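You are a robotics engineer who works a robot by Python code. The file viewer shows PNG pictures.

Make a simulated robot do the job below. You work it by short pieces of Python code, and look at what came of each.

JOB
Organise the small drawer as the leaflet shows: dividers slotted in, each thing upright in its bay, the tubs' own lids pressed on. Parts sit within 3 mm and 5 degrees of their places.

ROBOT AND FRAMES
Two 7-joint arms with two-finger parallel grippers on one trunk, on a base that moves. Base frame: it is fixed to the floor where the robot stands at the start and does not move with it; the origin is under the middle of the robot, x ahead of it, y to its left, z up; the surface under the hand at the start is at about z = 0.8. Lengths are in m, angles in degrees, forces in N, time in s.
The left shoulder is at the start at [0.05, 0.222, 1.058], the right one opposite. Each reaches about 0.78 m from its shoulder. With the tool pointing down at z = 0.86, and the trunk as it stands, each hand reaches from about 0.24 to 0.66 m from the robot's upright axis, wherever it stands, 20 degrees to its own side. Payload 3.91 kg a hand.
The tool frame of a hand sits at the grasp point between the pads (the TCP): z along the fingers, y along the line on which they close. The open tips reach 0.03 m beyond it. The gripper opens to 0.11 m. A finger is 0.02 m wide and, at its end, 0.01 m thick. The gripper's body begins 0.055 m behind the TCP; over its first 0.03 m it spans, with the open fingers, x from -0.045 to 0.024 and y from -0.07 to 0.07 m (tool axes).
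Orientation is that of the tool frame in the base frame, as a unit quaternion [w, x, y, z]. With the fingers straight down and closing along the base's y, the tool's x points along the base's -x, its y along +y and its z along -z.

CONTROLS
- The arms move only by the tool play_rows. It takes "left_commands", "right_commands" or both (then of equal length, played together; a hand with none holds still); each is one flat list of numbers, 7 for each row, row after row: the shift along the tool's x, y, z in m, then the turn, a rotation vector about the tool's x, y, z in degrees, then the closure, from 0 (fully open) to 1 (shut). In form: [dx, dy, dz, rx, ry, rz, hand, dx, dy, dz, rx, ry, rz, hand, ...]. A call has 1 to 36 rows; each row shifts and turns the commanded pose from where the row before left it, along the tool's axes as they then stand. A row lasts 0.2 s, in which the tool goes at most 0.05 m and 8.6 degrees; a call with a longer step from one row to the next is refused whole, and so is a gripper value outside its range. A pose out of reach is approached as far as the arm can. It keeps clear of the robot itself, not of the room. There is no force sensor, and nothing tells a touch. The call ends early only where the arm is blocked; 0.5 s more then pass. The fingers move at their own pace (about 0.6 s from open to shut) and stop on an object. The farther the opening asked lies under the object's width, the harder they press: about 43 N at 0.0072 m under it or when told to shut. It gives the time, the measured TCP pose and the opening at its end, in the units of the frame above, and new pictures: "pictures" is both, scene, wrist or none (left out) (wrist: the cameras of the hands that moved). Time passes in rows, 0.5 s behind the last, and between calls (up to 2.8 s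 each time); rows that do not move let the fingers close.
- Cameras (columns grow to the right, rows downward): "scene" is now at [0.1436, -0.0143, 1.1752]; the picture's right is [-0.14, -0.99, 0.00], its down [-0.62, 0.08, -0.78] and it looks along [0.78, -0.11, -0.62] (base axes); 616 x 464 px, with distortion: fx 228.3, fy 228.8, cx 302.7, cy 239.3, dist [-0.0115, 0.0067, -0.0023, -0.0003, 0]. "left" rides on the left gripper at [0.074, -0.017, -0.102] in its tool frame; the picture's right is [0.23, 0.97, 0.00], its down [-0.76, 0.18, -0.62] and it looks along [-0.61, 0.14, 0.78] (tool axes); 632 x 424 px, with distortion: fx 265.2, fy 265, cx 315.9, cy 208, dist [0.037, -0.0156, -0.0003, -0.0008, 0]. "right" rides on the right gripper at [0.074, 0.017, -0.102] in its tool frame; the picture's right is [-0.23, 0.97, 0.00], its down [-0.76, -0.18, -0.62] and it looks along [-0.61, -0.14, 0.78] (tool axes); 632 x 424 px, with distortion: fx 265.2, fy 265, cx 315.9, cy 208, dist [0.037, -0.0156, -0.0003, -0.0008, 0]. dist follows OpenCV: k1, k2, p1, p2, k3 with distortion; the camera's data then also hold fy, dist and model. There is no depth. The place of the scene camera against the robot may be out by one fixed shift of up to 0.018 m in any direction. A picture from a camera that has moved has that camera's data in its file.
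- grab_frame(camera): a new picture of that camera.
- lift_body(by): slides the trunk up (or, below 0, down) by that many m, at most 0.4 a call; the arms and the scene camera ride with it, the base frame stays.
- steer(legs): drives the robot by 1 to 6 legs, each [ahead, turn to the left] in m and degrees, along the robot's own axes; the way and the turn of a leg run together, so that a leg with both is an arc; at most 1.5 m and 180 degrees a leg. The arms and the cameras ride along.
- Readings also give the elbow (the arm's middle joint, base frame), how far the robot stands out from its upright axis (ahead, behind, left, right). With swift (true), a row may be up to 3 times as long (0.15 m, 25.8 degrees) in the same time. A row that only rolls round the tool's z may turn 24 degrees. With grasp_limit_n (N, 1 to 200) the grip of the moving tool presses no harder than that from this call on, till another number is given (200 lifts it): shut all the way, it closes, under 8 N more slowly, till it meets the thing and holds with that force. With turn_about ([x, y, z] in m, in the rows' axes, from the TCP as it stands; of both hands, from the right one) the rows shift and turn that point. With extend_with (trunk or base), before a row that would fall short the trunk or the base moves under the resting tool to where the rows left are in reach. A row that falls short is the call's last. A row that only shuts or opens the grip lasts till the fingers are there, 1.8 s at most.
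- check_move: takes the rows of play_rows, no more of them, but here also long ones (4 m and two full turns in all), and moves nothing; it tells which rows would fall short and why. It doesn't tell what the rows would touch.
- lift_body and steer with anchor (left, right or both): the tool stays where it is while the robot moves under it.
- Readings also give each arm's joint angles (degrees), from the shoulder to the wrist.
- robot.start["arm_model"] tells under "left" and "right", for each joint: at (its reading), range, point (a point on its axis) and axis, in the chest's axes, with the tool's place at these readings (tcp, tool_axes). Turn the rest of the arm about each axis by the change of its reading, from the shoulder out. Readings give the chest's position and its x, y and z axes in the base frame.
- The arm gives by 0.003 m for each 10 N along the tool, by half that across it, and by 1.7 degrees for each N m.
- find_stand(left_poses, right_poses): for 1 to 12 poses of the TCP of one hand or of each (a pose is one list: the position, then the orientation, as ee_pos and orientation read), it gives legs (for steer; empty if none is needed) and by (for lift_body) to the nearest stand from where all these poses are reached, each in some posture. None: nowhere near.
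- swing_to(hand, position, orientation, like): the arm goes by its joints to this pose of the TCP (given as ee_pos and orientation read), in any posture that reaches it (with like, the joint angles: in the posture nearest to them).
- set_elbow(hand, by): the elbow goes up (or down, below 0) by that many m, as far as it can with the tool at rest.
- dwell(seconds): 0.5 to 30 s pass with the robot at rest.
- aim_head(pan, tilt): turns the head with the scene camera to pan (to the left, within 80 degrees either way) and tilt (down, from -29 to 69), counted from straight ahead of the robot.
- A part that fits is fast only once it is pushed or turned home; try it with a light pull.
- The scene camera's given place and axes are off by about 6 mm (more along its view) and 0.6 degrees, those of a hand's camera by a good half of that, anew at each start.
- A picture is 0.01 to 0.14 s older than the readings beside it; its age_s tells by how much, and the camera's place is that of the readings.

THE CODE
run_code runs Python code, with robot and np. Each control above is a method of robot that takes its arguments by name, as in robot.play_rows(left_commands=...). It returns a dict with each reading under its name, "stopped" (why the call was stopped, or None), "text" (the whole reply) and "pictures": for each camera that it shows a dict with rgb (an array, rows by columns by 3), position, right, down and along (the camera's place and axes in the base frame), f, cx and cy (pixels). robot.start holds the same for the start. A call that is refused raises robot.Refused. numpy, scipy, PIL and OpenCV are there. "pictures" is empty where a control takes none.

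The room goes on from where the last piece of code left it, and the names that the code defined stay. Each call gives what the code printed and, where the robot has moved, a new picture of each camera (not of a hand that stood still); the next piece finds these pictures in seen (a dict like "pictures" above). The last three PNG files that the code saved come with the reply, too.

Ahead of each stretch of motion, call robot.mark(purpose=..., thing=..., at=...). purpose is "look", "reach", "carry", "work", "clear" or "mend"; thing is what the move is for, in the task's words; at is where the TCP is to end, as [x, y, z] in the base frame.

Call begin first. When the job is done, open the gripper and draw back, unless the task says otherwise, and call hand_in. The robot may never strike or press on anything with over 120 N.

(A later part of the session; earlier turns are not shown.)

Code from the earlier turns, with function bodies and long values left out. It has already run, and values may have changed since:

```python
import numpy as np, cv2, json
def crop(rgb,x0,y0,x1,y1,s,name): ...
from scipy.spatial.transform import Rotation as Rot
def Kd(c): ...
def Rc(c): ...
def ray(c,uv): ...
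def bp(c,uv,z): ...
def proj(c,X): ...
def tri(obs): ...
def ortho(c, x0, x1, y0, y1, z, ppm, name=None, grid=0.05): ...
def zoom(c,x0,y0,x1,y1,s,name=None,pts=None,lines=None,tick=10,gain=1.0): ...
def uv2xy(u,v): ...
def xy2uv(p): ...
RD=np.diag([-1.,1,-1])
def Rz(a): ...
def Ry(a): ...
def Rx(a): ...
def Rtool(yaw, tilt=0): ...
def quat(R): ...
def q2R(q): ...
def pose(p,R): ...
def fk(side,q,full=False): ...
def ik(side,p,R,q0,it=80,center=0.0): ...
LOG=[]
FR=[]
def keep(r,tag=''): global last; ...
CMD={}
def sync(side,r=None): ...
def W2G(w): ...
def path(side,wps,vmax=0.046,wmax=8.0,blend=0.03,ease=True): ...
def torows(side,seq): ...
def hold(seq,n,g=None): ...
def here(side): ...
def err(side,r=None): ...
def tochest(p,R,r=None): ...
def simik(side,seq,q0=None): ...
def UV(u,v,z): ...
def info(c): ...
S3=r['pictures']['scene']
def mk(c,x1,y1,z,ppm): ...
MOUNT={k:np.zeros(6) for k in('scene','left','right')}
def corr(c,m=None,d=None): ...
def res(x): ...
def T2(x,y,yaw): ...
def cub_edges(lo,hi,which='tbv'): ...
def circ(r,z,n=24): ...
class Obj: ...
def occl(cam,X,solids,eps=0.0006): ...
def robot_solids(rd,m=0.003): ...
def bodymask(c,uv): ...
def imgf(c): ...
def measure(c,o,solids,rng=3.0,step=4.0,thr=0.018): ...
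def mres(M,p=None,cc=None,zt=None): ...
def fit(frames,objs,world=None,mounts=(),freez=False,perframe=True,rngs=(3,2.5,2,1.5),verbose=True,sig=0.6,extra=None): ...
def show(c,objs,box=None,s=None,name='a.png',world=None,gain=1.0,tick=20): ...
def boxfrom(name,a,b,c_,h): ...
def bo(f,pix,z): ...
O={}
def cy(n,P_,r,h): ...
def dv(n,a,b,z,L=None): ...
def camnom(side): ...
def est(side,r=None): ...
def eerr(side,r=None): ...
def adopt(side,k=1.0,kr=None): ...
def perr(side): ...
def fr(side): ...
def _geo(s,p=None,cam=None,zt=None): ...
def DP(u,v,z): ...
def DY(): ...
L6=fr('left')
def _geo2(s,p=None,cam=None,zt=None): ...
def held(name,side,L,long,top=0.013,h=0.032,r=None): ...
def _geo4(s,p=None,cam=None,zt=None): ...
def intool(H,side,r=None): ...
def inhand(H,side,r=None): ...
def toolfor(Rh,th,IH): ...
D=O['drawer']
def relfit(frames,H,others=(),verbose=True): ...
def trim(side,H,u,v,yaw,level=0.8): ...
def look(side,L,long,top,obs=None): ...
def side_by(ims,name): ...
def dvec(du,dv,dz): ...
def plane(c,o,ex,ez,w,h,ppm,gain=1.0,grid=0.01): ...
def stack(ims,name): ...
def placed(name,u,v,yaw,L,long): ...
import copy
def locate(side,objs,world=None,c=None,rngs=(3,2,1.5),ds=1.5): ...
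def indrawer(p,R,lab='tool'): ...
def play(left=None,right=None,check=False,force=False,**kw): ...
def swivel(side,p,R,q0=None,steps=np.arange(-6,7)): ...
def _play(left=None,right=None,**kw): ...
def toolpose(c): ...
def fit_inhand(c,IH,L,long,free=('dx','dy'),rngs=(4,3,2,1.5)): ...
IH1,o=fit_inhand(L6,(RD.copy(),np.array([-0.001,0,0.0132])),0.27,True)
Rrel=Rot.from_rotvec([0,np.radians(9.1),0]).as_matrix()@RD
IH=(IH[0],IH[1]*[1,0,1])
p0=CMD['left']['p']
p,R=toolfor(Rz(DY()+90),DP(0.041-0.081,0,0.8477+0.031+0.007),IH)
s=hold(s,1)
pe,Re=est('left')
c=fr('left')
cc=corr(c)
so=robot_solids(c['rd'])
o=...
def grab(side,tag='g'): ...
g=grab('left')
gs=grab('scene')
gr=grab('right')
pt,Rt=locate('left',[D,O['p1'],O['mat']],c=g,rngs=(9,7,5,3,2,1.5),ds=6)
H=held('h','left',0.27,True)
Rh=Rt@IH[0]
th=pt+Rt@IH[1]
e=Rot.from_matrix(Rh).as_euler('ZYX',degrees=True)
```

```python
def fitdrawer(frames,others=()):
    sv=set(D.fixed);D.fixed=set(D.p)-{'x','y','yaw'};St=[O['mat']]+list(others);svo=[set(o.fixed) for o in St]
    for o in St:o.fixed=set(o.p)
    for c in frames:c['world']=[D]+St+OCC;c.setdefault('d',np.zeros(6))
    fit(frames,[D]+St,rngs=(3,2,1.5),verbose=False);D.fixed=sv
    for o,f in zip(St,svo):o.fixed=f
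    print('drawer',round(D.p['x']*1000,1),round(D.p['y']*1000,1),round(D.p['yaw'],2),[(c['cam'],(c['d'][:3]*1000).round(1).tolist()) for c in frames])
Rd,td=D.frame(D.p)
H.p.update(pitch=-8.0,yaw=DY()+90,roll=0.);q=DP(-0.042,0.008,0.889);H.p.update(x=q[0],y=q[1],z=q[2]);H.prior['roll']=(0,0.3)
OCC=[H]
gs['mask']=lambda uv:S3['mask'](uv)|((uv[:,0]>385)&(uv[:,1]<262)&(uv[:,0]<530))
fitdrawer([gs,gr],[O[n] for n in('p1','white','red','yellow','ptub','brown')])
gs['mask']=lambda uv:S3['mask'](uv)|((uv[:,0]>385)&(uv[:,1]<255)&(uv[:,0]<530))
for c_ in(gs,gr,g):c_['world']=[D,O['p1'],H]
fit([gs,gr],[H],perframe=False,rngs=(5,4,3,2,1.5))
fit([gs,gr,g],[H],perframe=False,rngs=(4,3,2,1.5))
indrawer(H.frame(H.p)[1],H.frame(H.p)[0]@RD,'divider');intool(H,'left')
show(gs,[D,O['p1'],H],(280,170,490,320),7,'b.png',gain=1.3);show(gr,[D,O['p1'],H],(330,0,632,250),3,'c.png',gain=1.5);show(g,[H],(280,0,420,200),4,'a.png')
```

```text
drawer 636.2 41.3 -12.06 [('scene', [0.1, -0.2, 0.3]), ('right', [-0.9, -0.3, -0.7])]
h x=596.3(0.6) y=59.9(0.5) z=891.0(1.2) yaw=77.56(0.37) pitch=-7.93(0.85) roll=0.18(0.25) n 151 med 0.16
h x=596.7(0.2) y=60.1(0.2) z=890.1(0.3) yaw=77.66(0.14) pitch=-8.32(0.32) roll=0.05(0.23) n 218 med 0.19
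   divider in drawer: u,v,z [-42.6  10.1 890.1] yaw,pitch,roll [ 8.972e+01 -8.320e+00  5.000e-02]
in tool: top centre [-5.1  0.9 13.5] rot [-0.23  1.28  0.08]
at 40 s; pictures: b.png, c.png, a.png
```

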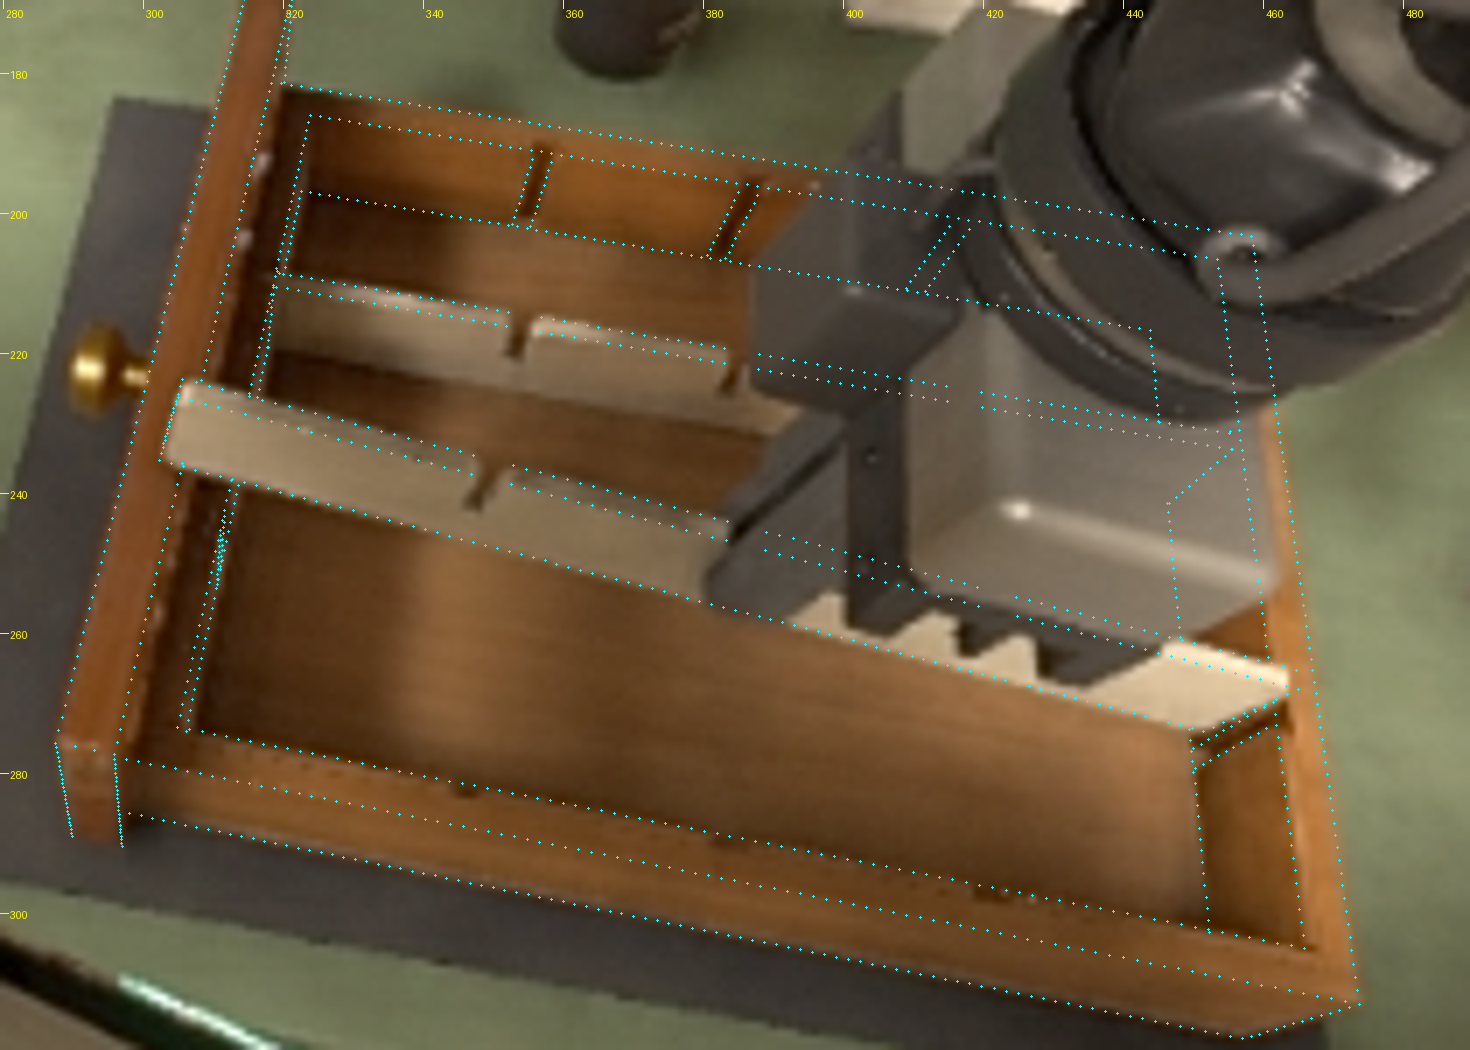

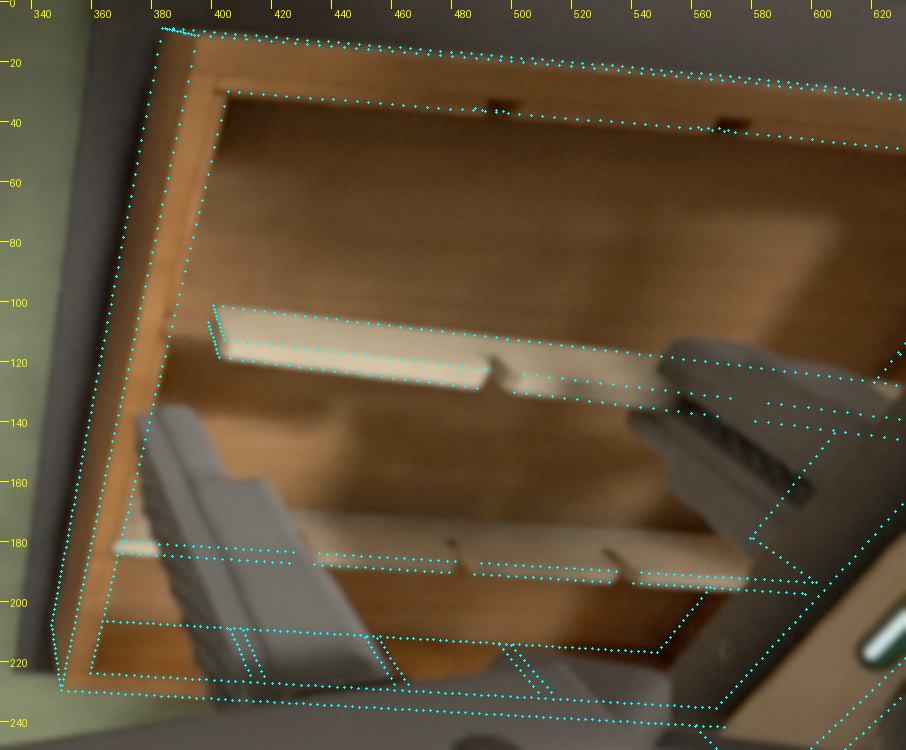

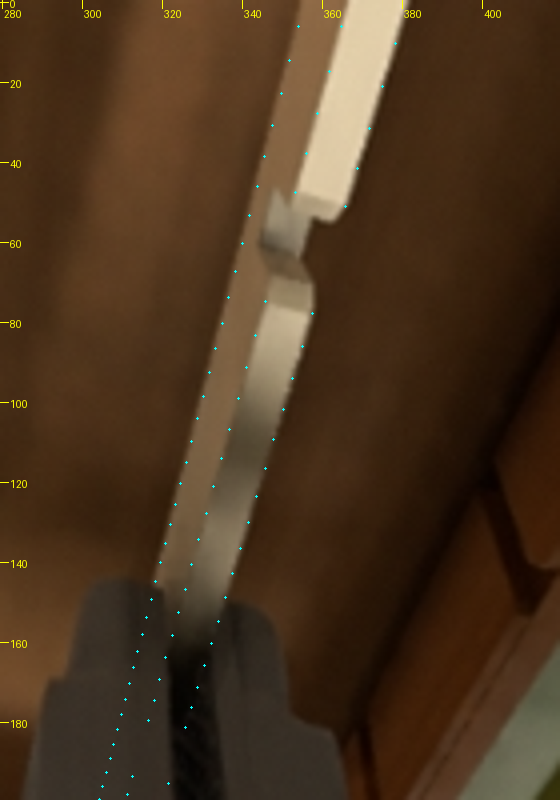

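```python
IH=inhand(H,'left');IH=(Rot.from_rotvec([0,np.radians(1.3),0]).as_matrix()@RD,np.array([-0.0051,0,0.0135]))
robot.mark(purpose="mend",thing="second long divider",at=list(DP(-0.04,-0.005,0.9)))
# the present error is partly load, so take over only some of it
e,w=eerr('left');CMD['left']['p']=CMD['left']['p']+np.array([e[0]*0.5,e[1]*0.5,0.001])
p0=CMD['left']['p']
p,R=toolfor(Rz(DY()+90),DP(-0.040,0,0.8477+0.031+0.007),IH)
s=path('left',[dict(p=p0+[0,0,0.016],v=0.016),dict(p=p+[0,0,0.034],R=R,v=0.012)],ease=False)
s=hold(s,2);s+=[(p+[0,0,z],R,1.0) for z in(0.02,0.008,0,0)]
r=play(left=s,tag='ld2 above');perr('left')
def survey(IH,L,long,statics,obs=True,pitchfree=True):
    gl=fr('left');gs=fr('scene');gs['mask']=S3['mask'];gs['d']=S3['d'].copy()
    pt,Rt=locate('left',statics,c=gl,rngs=(6,4,3,2,1.5),ds=3)
    IHn,o=fit_inhand(gl,IH,L,long) if long else (IH,None)
    indrawer(pt+Rt@IHn[1],Rt@IHn[0]@RD,'divider(cam)');pe,Re=est('left');indrawer(pe+Re@IH[1],Re@IH[0]@RD,'divider(read)')
    H=held('h','left',L,long);Rh=Rt@IHn[0];th=pt+Rt@IHn[1];e=Rot.from_matrix(Rh).as_euler('ZYX',degrees=True);H.p.update(x=th[0],y=th[1],z=th[2],yaw=e[0],pitch=e[1],roll=e[2],h=0.031)
    fs=[gl,gs]
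    if obs:
        gr=grab('right');locate('right',statics,statics+[H],c=gr);fs.append(gr)
    return H,fs
ST=[D,O['p1'],O['mat']]
H,fs=survey(IH,0.27,True,ST)
show(fs[1],[D,O['p1'],H],(280,170,490,320),7,'b.png',gain=1.3);show(fs[2],[D,O['p1'],H],(330,0,632,250),4,'c.png',gain=1.5);show(fs[0],[D,O['p1'],H],(0,0,632,260),2.4,'a.png',gain=1.5)
```

```text
ld2 above rows 9 t 42.2 stopped None {"left joints allow a turn about the tool's z of": [190.0, -150.0]} chest [0.3316, 0.2144, 1.1399]
   left [0.5972, 0.0465, 0.9012] err [1.3 2.1 2.1] [-0.25 -0.08 -0.03] w 0.004 q [84.1, 7.7, -94.4, 108.0, -96.8, 87.9, 23.5]
  fused err left [1.2 2.  1.7] [-0.26 -0.06 -0.01]
  locate n 217 med 0.12 d [2.8 0.9 0.1] [-0.01  0.06  0.13]
ih dx=-0.3(0.2) dy=-0.8(0.1) n 66 med 0.12
  in tool [-4.8 -0.8 13.5]
   divider(cam) in drawer: u,v,z [-41.6   1.8 887.4] yaw,pitch,roll [8.995e+01 2.700e-01 5.000e-02]
   divider(read) in drawer: u,v,z [-39.2   2.1 887.3] yaw,pitch,roll [89.99  0.24 -0.11]
  locate n 280 med 0.19 d [-0.8 -0.3 -0.4] [ 0.05 -0.02 -0.07]
at 42 s; pictures: scene, left, b.png, c.png, a.png
```

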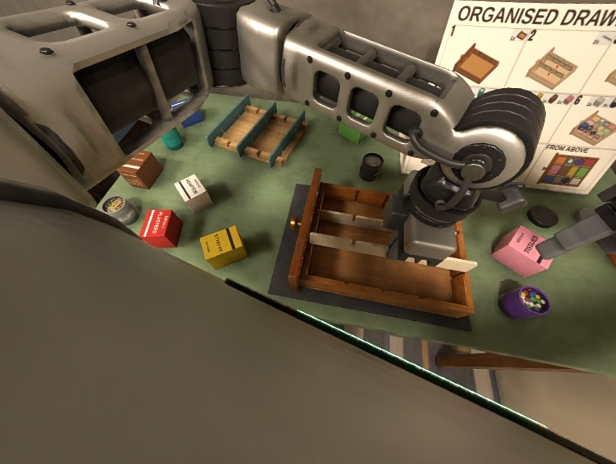

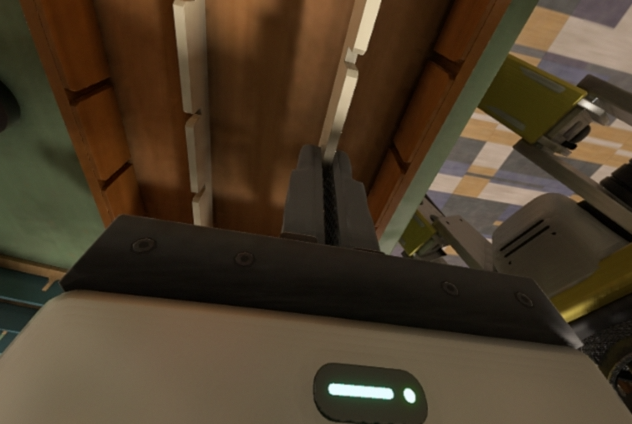

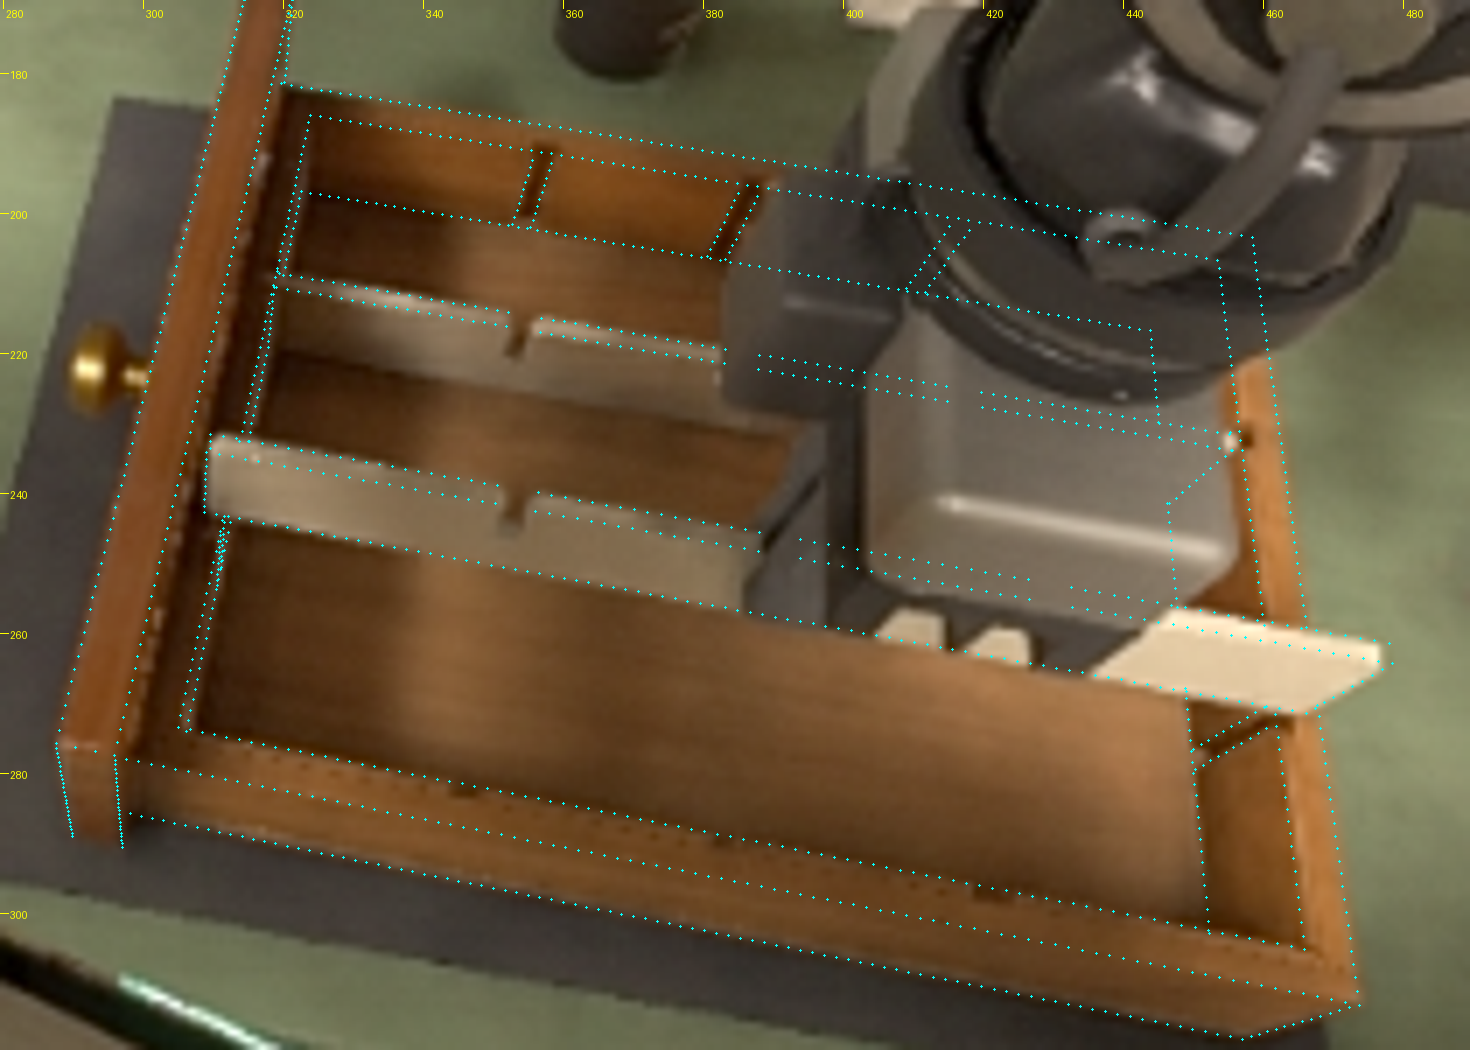

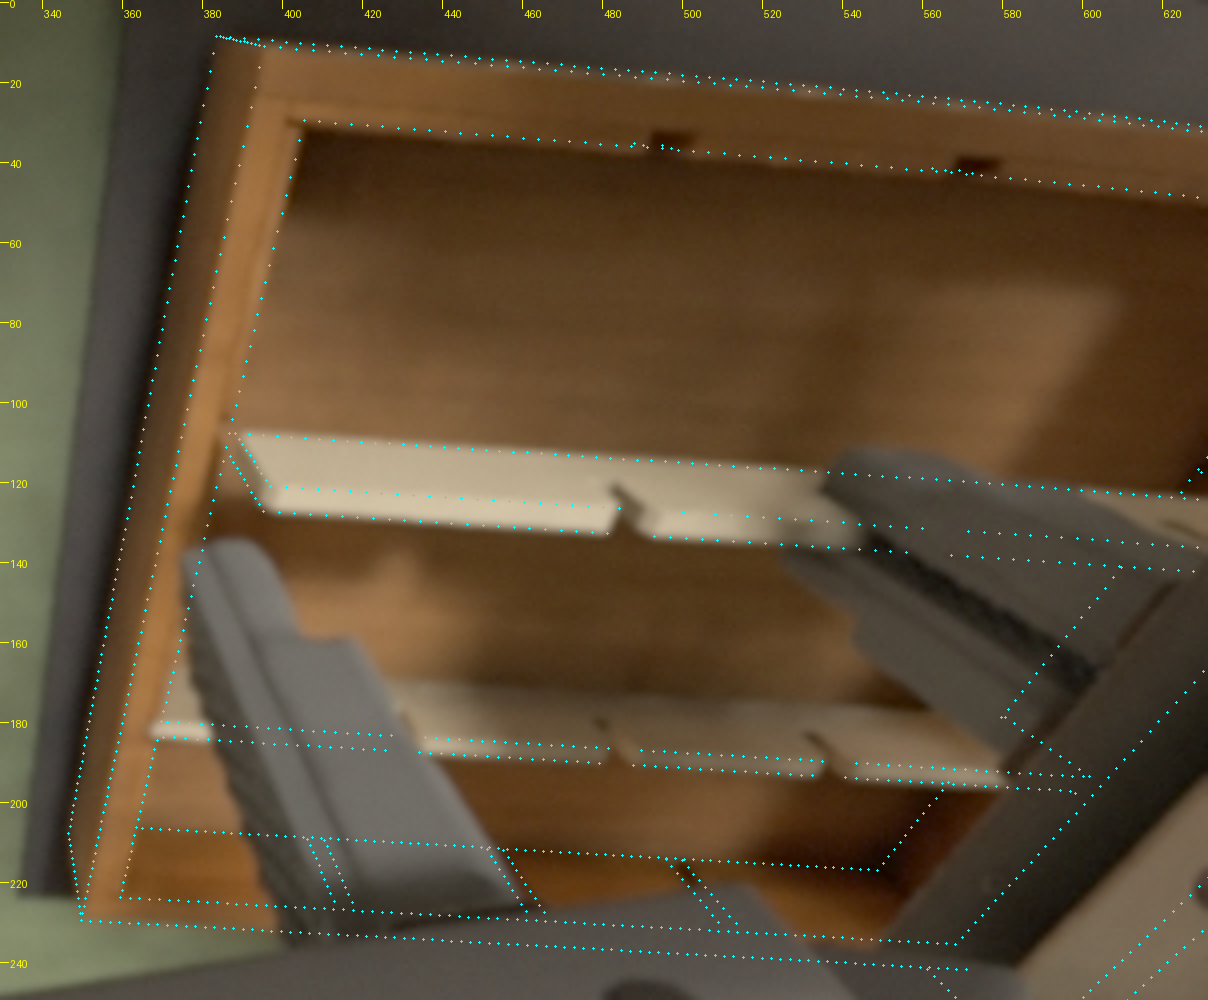

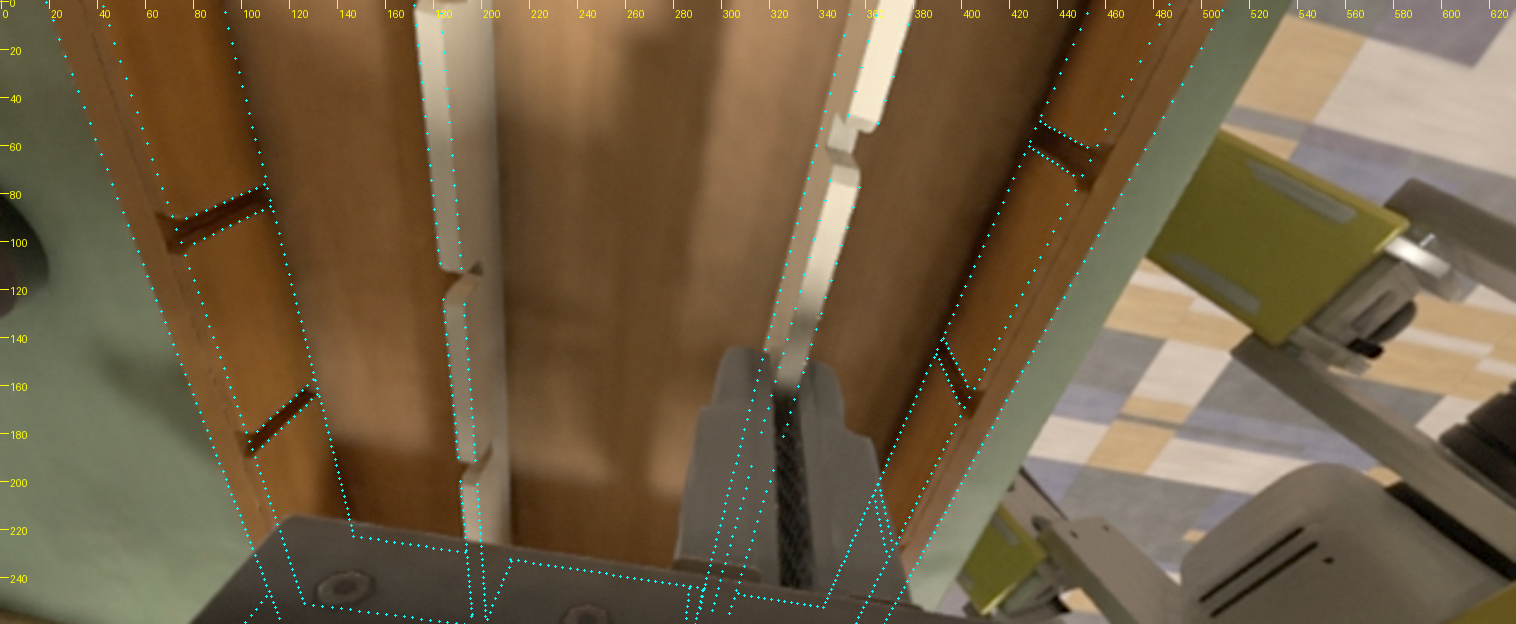

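```python
for f in [f for f in FR if f['cam']=='left' and f['tag'] in('ld1 above','ld1 in1','ld1 in3','ld1 down','ld1 pull')]:
    f['d']=np.zeros(6);pt,Rt=locate('left',[D,O['mat']],c=f,rngs=(6,4,3,2,1.5),ds=3);indrawer(pt+Rt@IH1[1],Rt@IH1[0]@RD,f['tag'])
for c_ in fs:c_['world']=[D,O['p1'],H]
H2=copy.copy(H);H2.p=dict(H.p);fit(fs[1:],[H2],perframe=False,rngs=(3,2,1.5));indrawer(H2.frame(H2.p)[1],H2.frame(H2.p)[0]@RD,'scene+right')
```

```text
locate n 152 med 0.15 d [1.8 0.7 1.2] [-0.03 -0.    0.14]
   ld1 above in drawer: u,v,z [ 38.4   1.6 888.4] yaw,pitch,roll [89.96  0.11  0.11]
  locate n 149 med 0.18 d [1.9 0.9 1. ] [ 0.   -0.07  0.17]
   ld1 in1 in drawer: u,v,z [4.000e+01 2.000e-01 8.761e+02] yaw,pitch,roll [89.9  -1.03  0.13]
  locate n 140 med 0.17 d [2.  0.4 1.1] [-0.01 -0.02  0.17]
   ld1 in3 in drawer: u,v,z [ 40.8   0.  872.8] yaw,pitch,roll [89.91 -0.2   0.26]
  locate n 103 med 0.19 d [2.  0.4 1.1] [-0.01 -0.06  0.22]
   ld1 down in drawer: u,v,z [ 40.3  -0.  845.5] yaw,pitch,roll [89.83  0.09  0.2 ]
  locate n 110 med 0.19 d [1.6 1.  0. ] [ 0.   -0.03  0.16]
   ld1 pull in drawer: u,v,z [ 40.3  -0.  847.5] yaw,pitch,roll [89.85 -0.23  0.2 ]
h x=595.8(5.0) y=51.7(5.0) z=887.4(5.0) yaw=77.89(5.00) pitch=0.27(5.00) roll=-0.11(0.30) n 1 med 0.0
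   scene+right in drawer: u,v,z [-41.6   1.8 887.4] yaw,pitch,roll [89.95  0.27 -0.11]
at 42 s; pictures: none, as the robot has not moved
```

```python
def camrel(IH,statics,side='left',lab='part'):
    pt,Rt=locate(side,statics,rngs=(6,4,3,2,1.5),ds=3);q,e=indrawer(pt+Rt@IH[1],Rt@IH[0]@RD,lab);return q,e,pt+Rt@IH[1],Rt@IH[0]
def servo(side,th,Rh,u,v,z,yaw,level=1.0):
    tgt=DP(u,v,z);Rt=Rz(DY()+yaw);dR=Rt@Rh.T;w=Rot.from_matrix(dR).as_rotvec()*[level,level,1];dR=Rot.from_rotvec(w).as_matrix();c=CMD[side]
    return tgt+dR@(c['p']-th),dR@c['R']
IH=(IH[0],np.array([-0.0048,-0.0008,0.0135]))
q,e,th,Rh=camrel(IH,ST)
p,R=servo('left',th,Rh,-0.0406,0,0.8812,89.88,0.5)
r=play(left=[(p+[0,0,0.003],R,1.0),(p,R,1.0)],tag='ld2 trim');perr('left')
q,e,th,Rh=camrel(IH,ST)
```

```text
locate n 217 med 0.12 d [2.8 0.9 0.1] [-0.01  0.06  0.13]
   part in drawer: u,v,z [-41.7   1.7 887.4] yaw,pitch,roll [8.995e+01 2.700e-01 5.000e-02]
ld2 trim rows 2 t 43.1 stopped None {"left joints allow a turn about the tool's z of": [190.0, -150.0]} chest [0.3315, 0.2144, 1.1399]
   left [0.5969, 0.0439, 0.8937] err [0.3 1.5 0.8] [-0.29  0.04 -0.05] w 0.004 q [83.6, 7.5, -95.0, 107.2, -97.5, 87.4, 23.1]
  fused err left [0.  1.5 1.4] [-0.29  0.02  0.01]
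  locate n 203 med 0.13 d [1.6 0.7 0.7] [-0.02  0.03  0.12]
   part in drawer: u,v,z [-4.050e+01 -1.000e-01  8.813e+02] yaw,pitch,roll [8.993e+01 1.500e-01 1.000e-02]
at 43 s; pictures: scene, left
```

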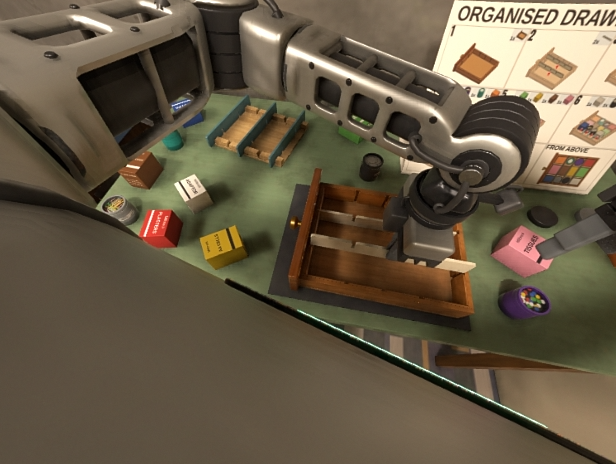

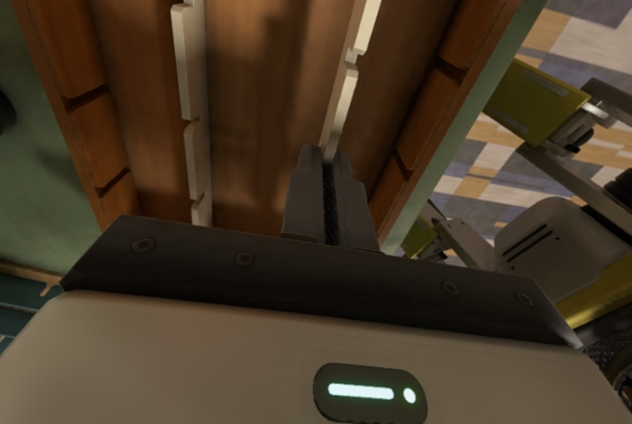

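```python
robot.mark(purpose="work",thing="second long divider",at=list(DP(-0.0406,-0.005,0.856)))
def down(side,dz,v=0.006,du=0,dv=0):
    return path(side,[dict(p=CMD[side]['p']+dvec(du,dv,-dz),v=v)],ease=False)
r=play(left=down('left',0.012),tag='ld2 in');perr('left')
q,e,th,Rh=camrel(IH,ST)
e_,w_=eerr('left')
if abs(q[2]-0.8693)<0.0015 and abs(e[1])<0.5:
    r=play(left=down('left',q[2]-0.8428+0.002,0.008),tag='ld2 down');perr('left')
    q,e,th,Rh=camrel(IH,ST)
```

```text
ld2 in rows 2 t 43.7 stopped None {"left joints allow a turn about the tool's z of": [190.0, -160.0]} chest [0.3316, 0.2144, 1.1399]
   left [0.5967, 0.0443, 0.881] err [0.1 1.9 0.1] [-0.29  0.04 -0.05] w 0.004 q [82.4, 7.4, -96.3, 106.7, -99.0, 86.3, 22.9]
  fused err left [0.5 1.6 0.2] [-0.34  0.03 -0.03]
  locate n 199 med 0.13 d [2.5 1.7 0.4] [-0.07  0.07  0.05]
   part in drawer: u,v,z [-4.040e+01  3.000e-01  8.684e+02] yaw,pitch,roll [8.993e+01 2.100e-01 2.000e-02]
ld2 down rows 4 t 44.9 stopped None {"left joints allow a turn about the tool's z of": [190.0, -160.0]} chest [0.3312, 0.2146, 1.1402]
   left [0.5972, 0.0425, 0.8577] err [0.6 0.1 4.5] [-0.45  0.06  0.04] w 0.004 q [79.9, 7.0, -98.7, 105.0, -102.0, 84.1, 22.4]
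  fused err left [0.6 0.2 4.2] [-0.43  0.07  0.04]
  locate n 159 med 0.23 d [ 1.2 -0.9  2.3] [-0.12  0.04 -0.32]
   part in drawer: u,v,z [-39.2  -0.9 841.5] yaw,pitch,roll [90.23  0.12 -0.17]
at 45 s; pictures: scene, left
```

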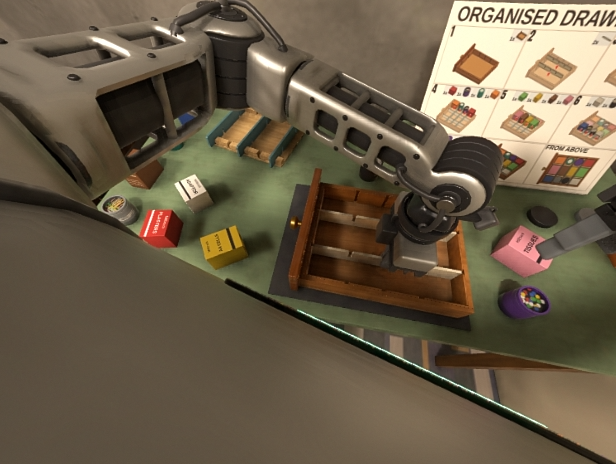

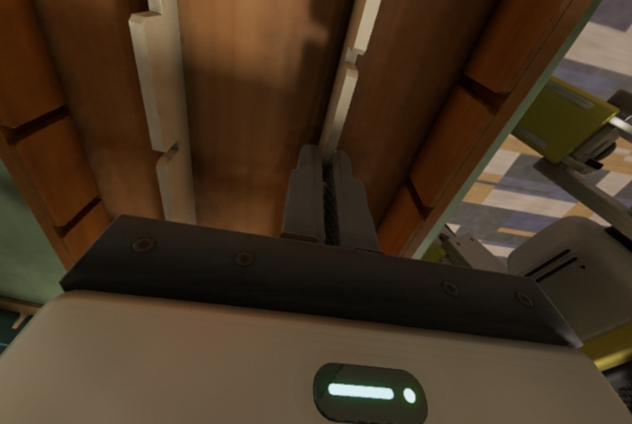

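```python
O['p2']=placed('p2',-0.0406,0,90,0.27,True);PLACED=[O['p1'],O['p2']];ST=[D,O['p1'],O['p2'],O['mat']]
for n in('sd1','sd2','sd3'):O[n].p['x']-=0.0017;O[n].p['y']-=0.0037;O[n].p['zt']=0.8392;O[n].fixed={'h','L','t','zt'};O[n].p.update(t=0.005,L=0.205)
c=CMD['left'];p=c['p']+[0,0,0.002];go=W2G(0.026)
robot.mark(purpose="reach",thing="first short divider",at=[O['sd1'].p['x'],O['sd1'].p['y'],0.851])
d=O['sd1'].p
s0_=[(p,c['R'],1.0),(p,c['R'],go)]
sv=dict(CMD['left']);CMD['left']=dict(p=p,R=c['R'],g=go)
s=path('left',[dict(p=p+[0,0,0.05],v=0.035),dict(p=DP(0.03,0.04,0.965),R=Rtool(55)),dict(p=[0.91,0.21,0.95],R=Rtool(-16)),dict(p=[d['x'],d['y'],0.893],R=Rtool(d['yaw']))])
CMD['left']=sv
r=play(left=hold(s0_+s,1),tag='sd1 hover');perr('left')
SD=[O[n] for n in('sd1','sd2','sd3')]
gs=fr('scene');gs['mask']=S3['mask'];gs['d']=S3['d'].copy();gs['world']=ST;fit([gs],[O['p1'],O['p2']],perframe=False,rngs=(2,1.5))
show(fr('left'),SD,(100,0,632,260),2.8,'a.png');show(gs,ST,(280,150,490,320),6,'b.png',gain=1.3)
```

```text
sd1 hover rows 19 t 49.8 stopped None {"left joints allow a turn about the tool's z of": [20.0, -320.0]} chest [0.3316, 0.2145, 1.1399]
   left [0.9513, 0.2336, 0.8907] err [ 3.   1.3 -2.3] [-0.16 -0.2  -0.21] w 0.0261 q [82.9, 39.4, -89.2, 66.9, -93.7, 84.2, -152.3]
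  fused err left [ 2.5  1.  -1.6] [-0.14 -0.19 -0.24]
p1 u=40.6(2.9) v=-0.5(5.0) yaw=90.00(0.27) zt=843.2(4.0) n 54 med 0.11
p2 u=-39.8(2.3) v=-0.0(5.0) yaw=90.00(0.20) zt=843.3(4.4) n 63 med 0.08
at 50 s; pictures: scene, left, a.png, b.png
```

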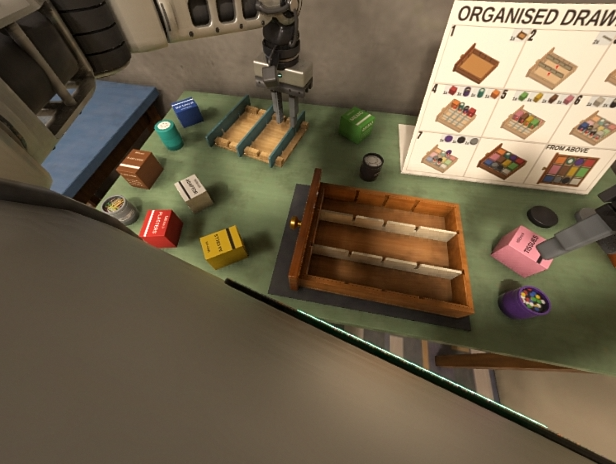

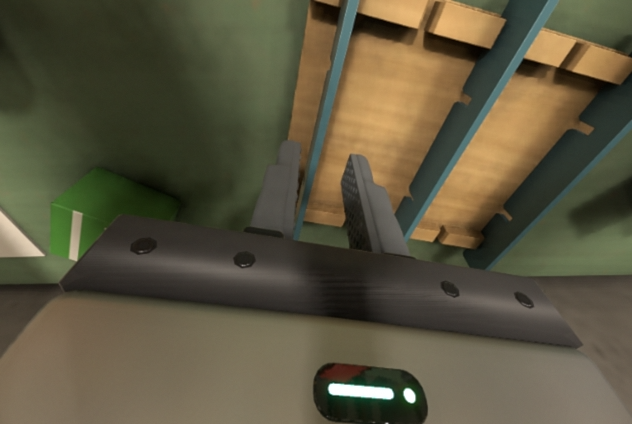

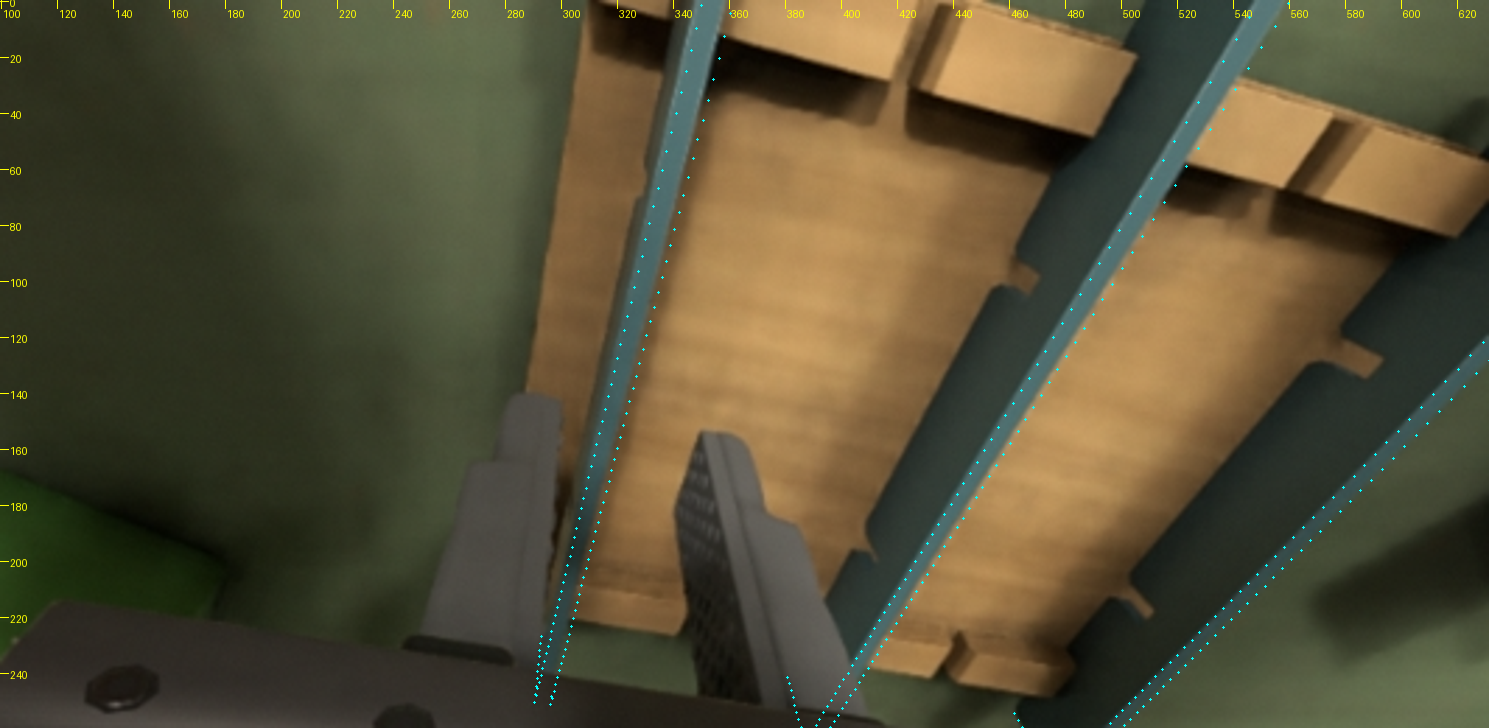

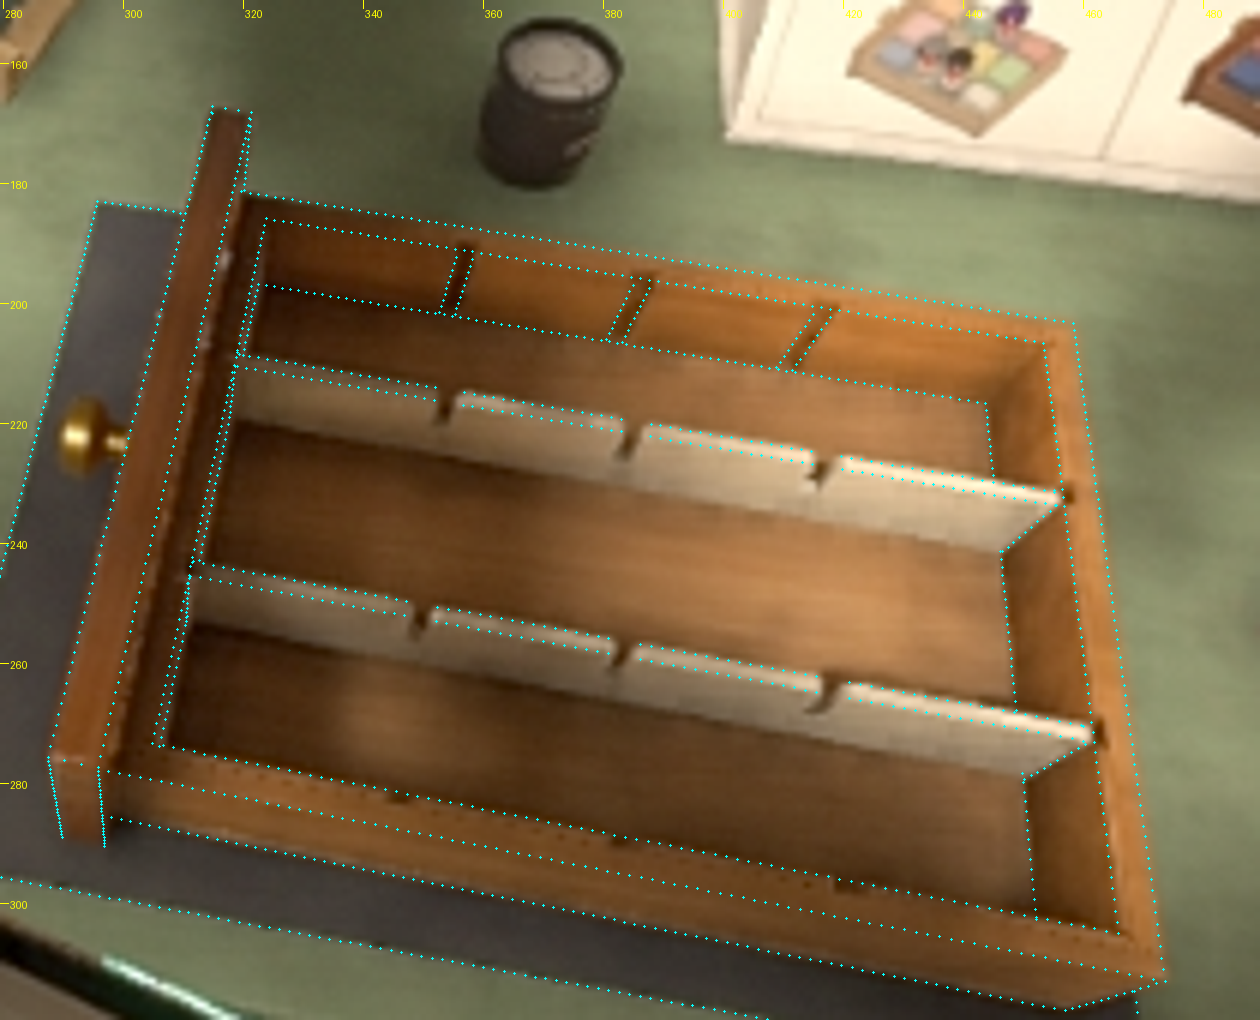

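```python
O['p1'].p.update(u=0.0406,v=-0.0002,yaw=90,zt=0.843);O['p2'].p.update(u=-0.0405,v=0.0,yaw=90,zt=0.843)
_geo5=Obj.geo
def _geo6(s,p=None,cam=None,zt=None):
    E,So=_geo5(s,p,cam,zt);p=p or s.p
    if s.kind=='div' and s.__dict__.get('notch') and cam is not None:
        R,t=s.frame(p);y=np.sign((R.T@(cam-t))[1])*p['t']/2;z0=p['zt']-p['h'];X=[];w=0.0029;m=0.0047;pl=0.0404;L=p['L']
        for k in(-1,1):
            x=k*pl;sd_=-np.sign(x-(R.T@(cam-t))[0])
            X+=[[(x+sd_*w,y,z0+0.003),(x+sd_*w,y,z0+0.016)],[(x-m,y,z0),(x-w,y,z0+0.003)],[(x+m,y,z0),(x+w,y,z0+0.003)]]
        X+=[[(-L/2+.002,y,z0),(-pl-m,y,z0)],[(-pl+m,y,z0),(pl-m,y,z0)],[(pl+m,y,z0),(L/2-.002,y,z0)]]
        E=np.concatenate([E,np.array(X)@R.T+t])
    return E,So
Obj.geo=_geo6
for o in SD:o.notch=True;o.p['h']=0.031;o.which='tv';o.p['x']-=0.0004;o.p['y']-=0.0009
c=fr('left');c['world']=SD;c['d']=np.zeros(6)
fit([c],SD,perframe=False,rngs=(4,3,2,1.5))
ax=Rz(-24.6)[:2,0];print([round(1000*(o.p['x']*ax[0]+o.p['y']*ax[1]),1) for o in SD])
show(c,SD,(280,0,632,260),4,'a.png')
```

```text
sd1 x=947.8(4.5) y=231.2(2.1) yaw=-24.55(0.13) n 86 med 0.12
sd2 x=985.4(0.4) y=312.9(0.2) yaw=-24.52(0.12) n 98 med 0.09
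sd3 x=1022.7(0.2) y=394.6(0.2) yaw=-24.48(0.21) n 92 med 0.24
[np.float64(765.6), np.float64(765.7), np.float64(765.6)]
at 50 s; pictures: a.png
```

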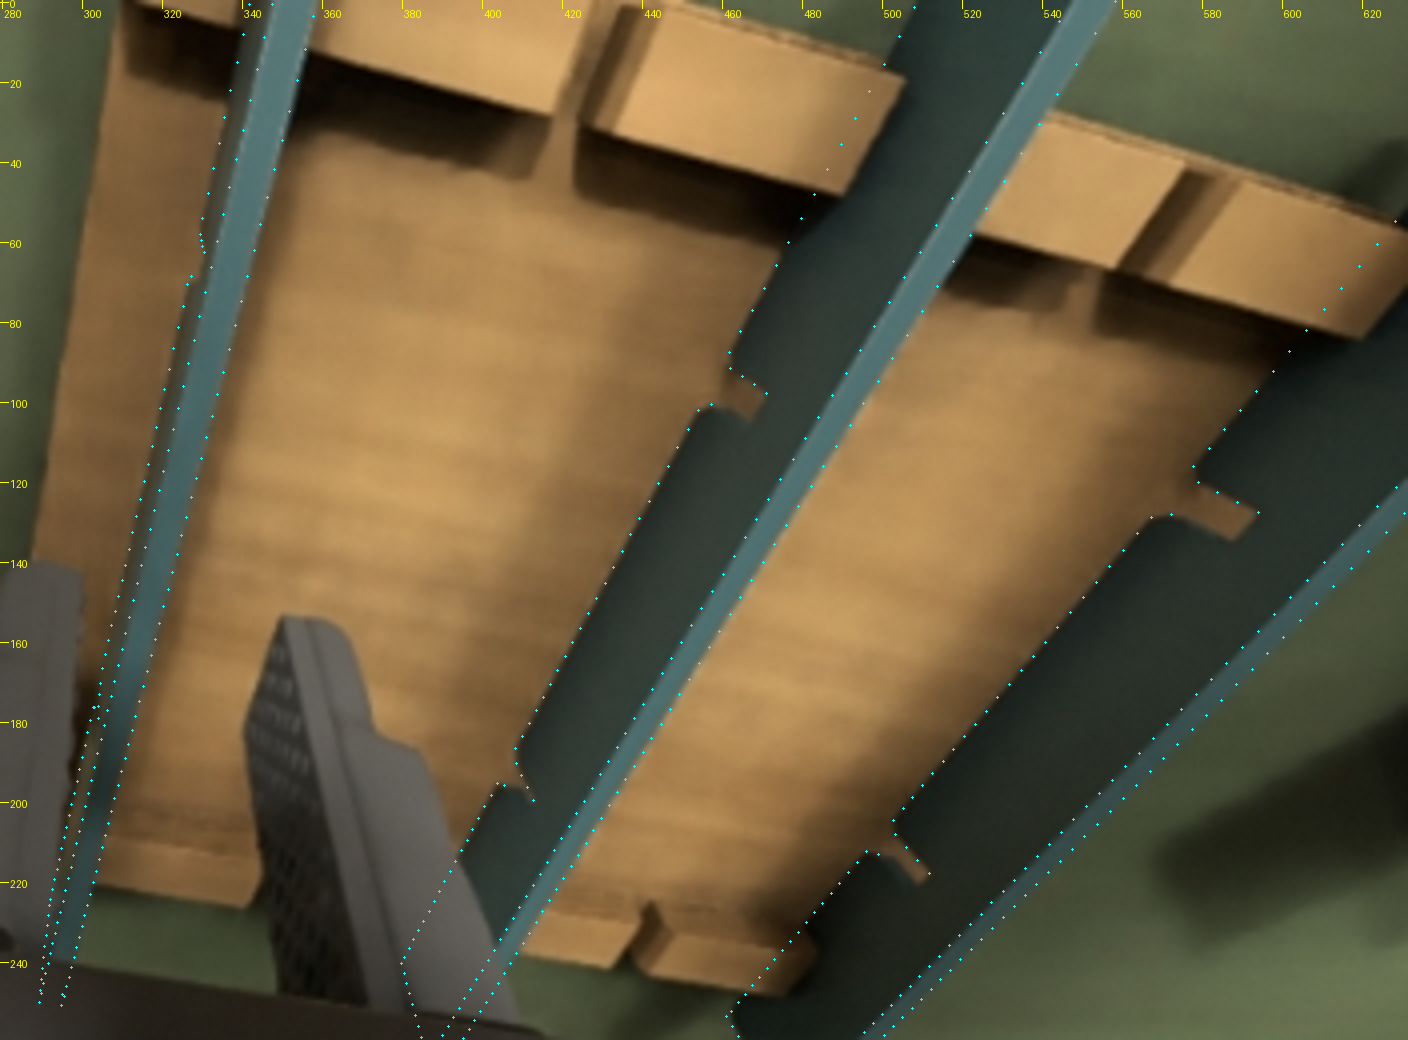

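```python
def goto_rel(side,pt,Rt,p_des,R_des,kr=1.0):
    """command that takes the tool from its seen pose (pt,Rt) to the wanted one"""
    c=CMD[side];w=Rot.from_matrix(R_des@Rt.T).as_rotvec();Rn=Rot.from_rotvec(w).as_matrix()@c['R']
    if kr!=1: Rn=Rot.from_rotvec(kr*Rot.from_matrix(Rn@R_des.T).as_rotvec()).as_matrix()@R_des
    return c['p']+(p_des-pt),Rn
def grip_short(o,others,yaw_off=0,tilt=0):
    pt,Rt=toolpose(fr('left'));Rh,th=o.frame(o.p);th[2]=0.8392
    Rdes=Rtool(o.p['yaw']+yaw_off,tilt);pdes=th-Rdes@np.array([0,-0.0009,0.0122])
    p,R=goto_rel('left',pt,Rt,pdes,Rdes,0.7);g=CMD['left']['g'];assert g<0.9
    s=path('left',[dict(p=p+[0,0,0.022],R=R,v=0.022),dict(p=p,v=0.012)],ease=False);s=hold(s,1);s+=[(p,R,1.0)]
    r=play(left=s,tag=o.name+' grip');perr('left')
    c=fr('left')
    pt,Rt=locate('left',others,others+[o],rngs=(6,4,3,2,1.5),ds=3)
    IH=(Rt.T@Rh,Rt.T@(th-pt));print('in tool',(IH[1]*1000).round(1),np.degrees(Rot.from_matrix(IH[0]@Rz(yaw_off)@RD).as_rotvec()).round(2))
    return IH
IH=grip_short(O['sd1'],SD[1:])
show(fr('left'),SD,(280,0,632,260),4,'a.png',gain=1.3)
```

```text
sd1 grip rows 5 t 51.3 stopped None {"left joints allow a turn about the tool's z of": [20.0, -320.0]} chest [0.3316, 0.2145, 1.1399]
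   left [0.947, 0.2337, 0.851] err [ 0.9  2.3 -1.3] [-0.12  0.24  0.13] w 0.004 q [78.9, 38.2, -90.0, 65.0, -94.7, 80.2, -152.2]
  fused err left [ 1.2  2.1 -0.9] [-0.1   0.23  0.06]
  locate n 140 med 0.07 d [-1.  -1.1  0.3] [-0.02  0.1   0.05]
in tool [-1.5 -0.9 11.8] [-0.03 -0.32  0.2 ]
at 51 s; pictures: scene, left, a.png
```

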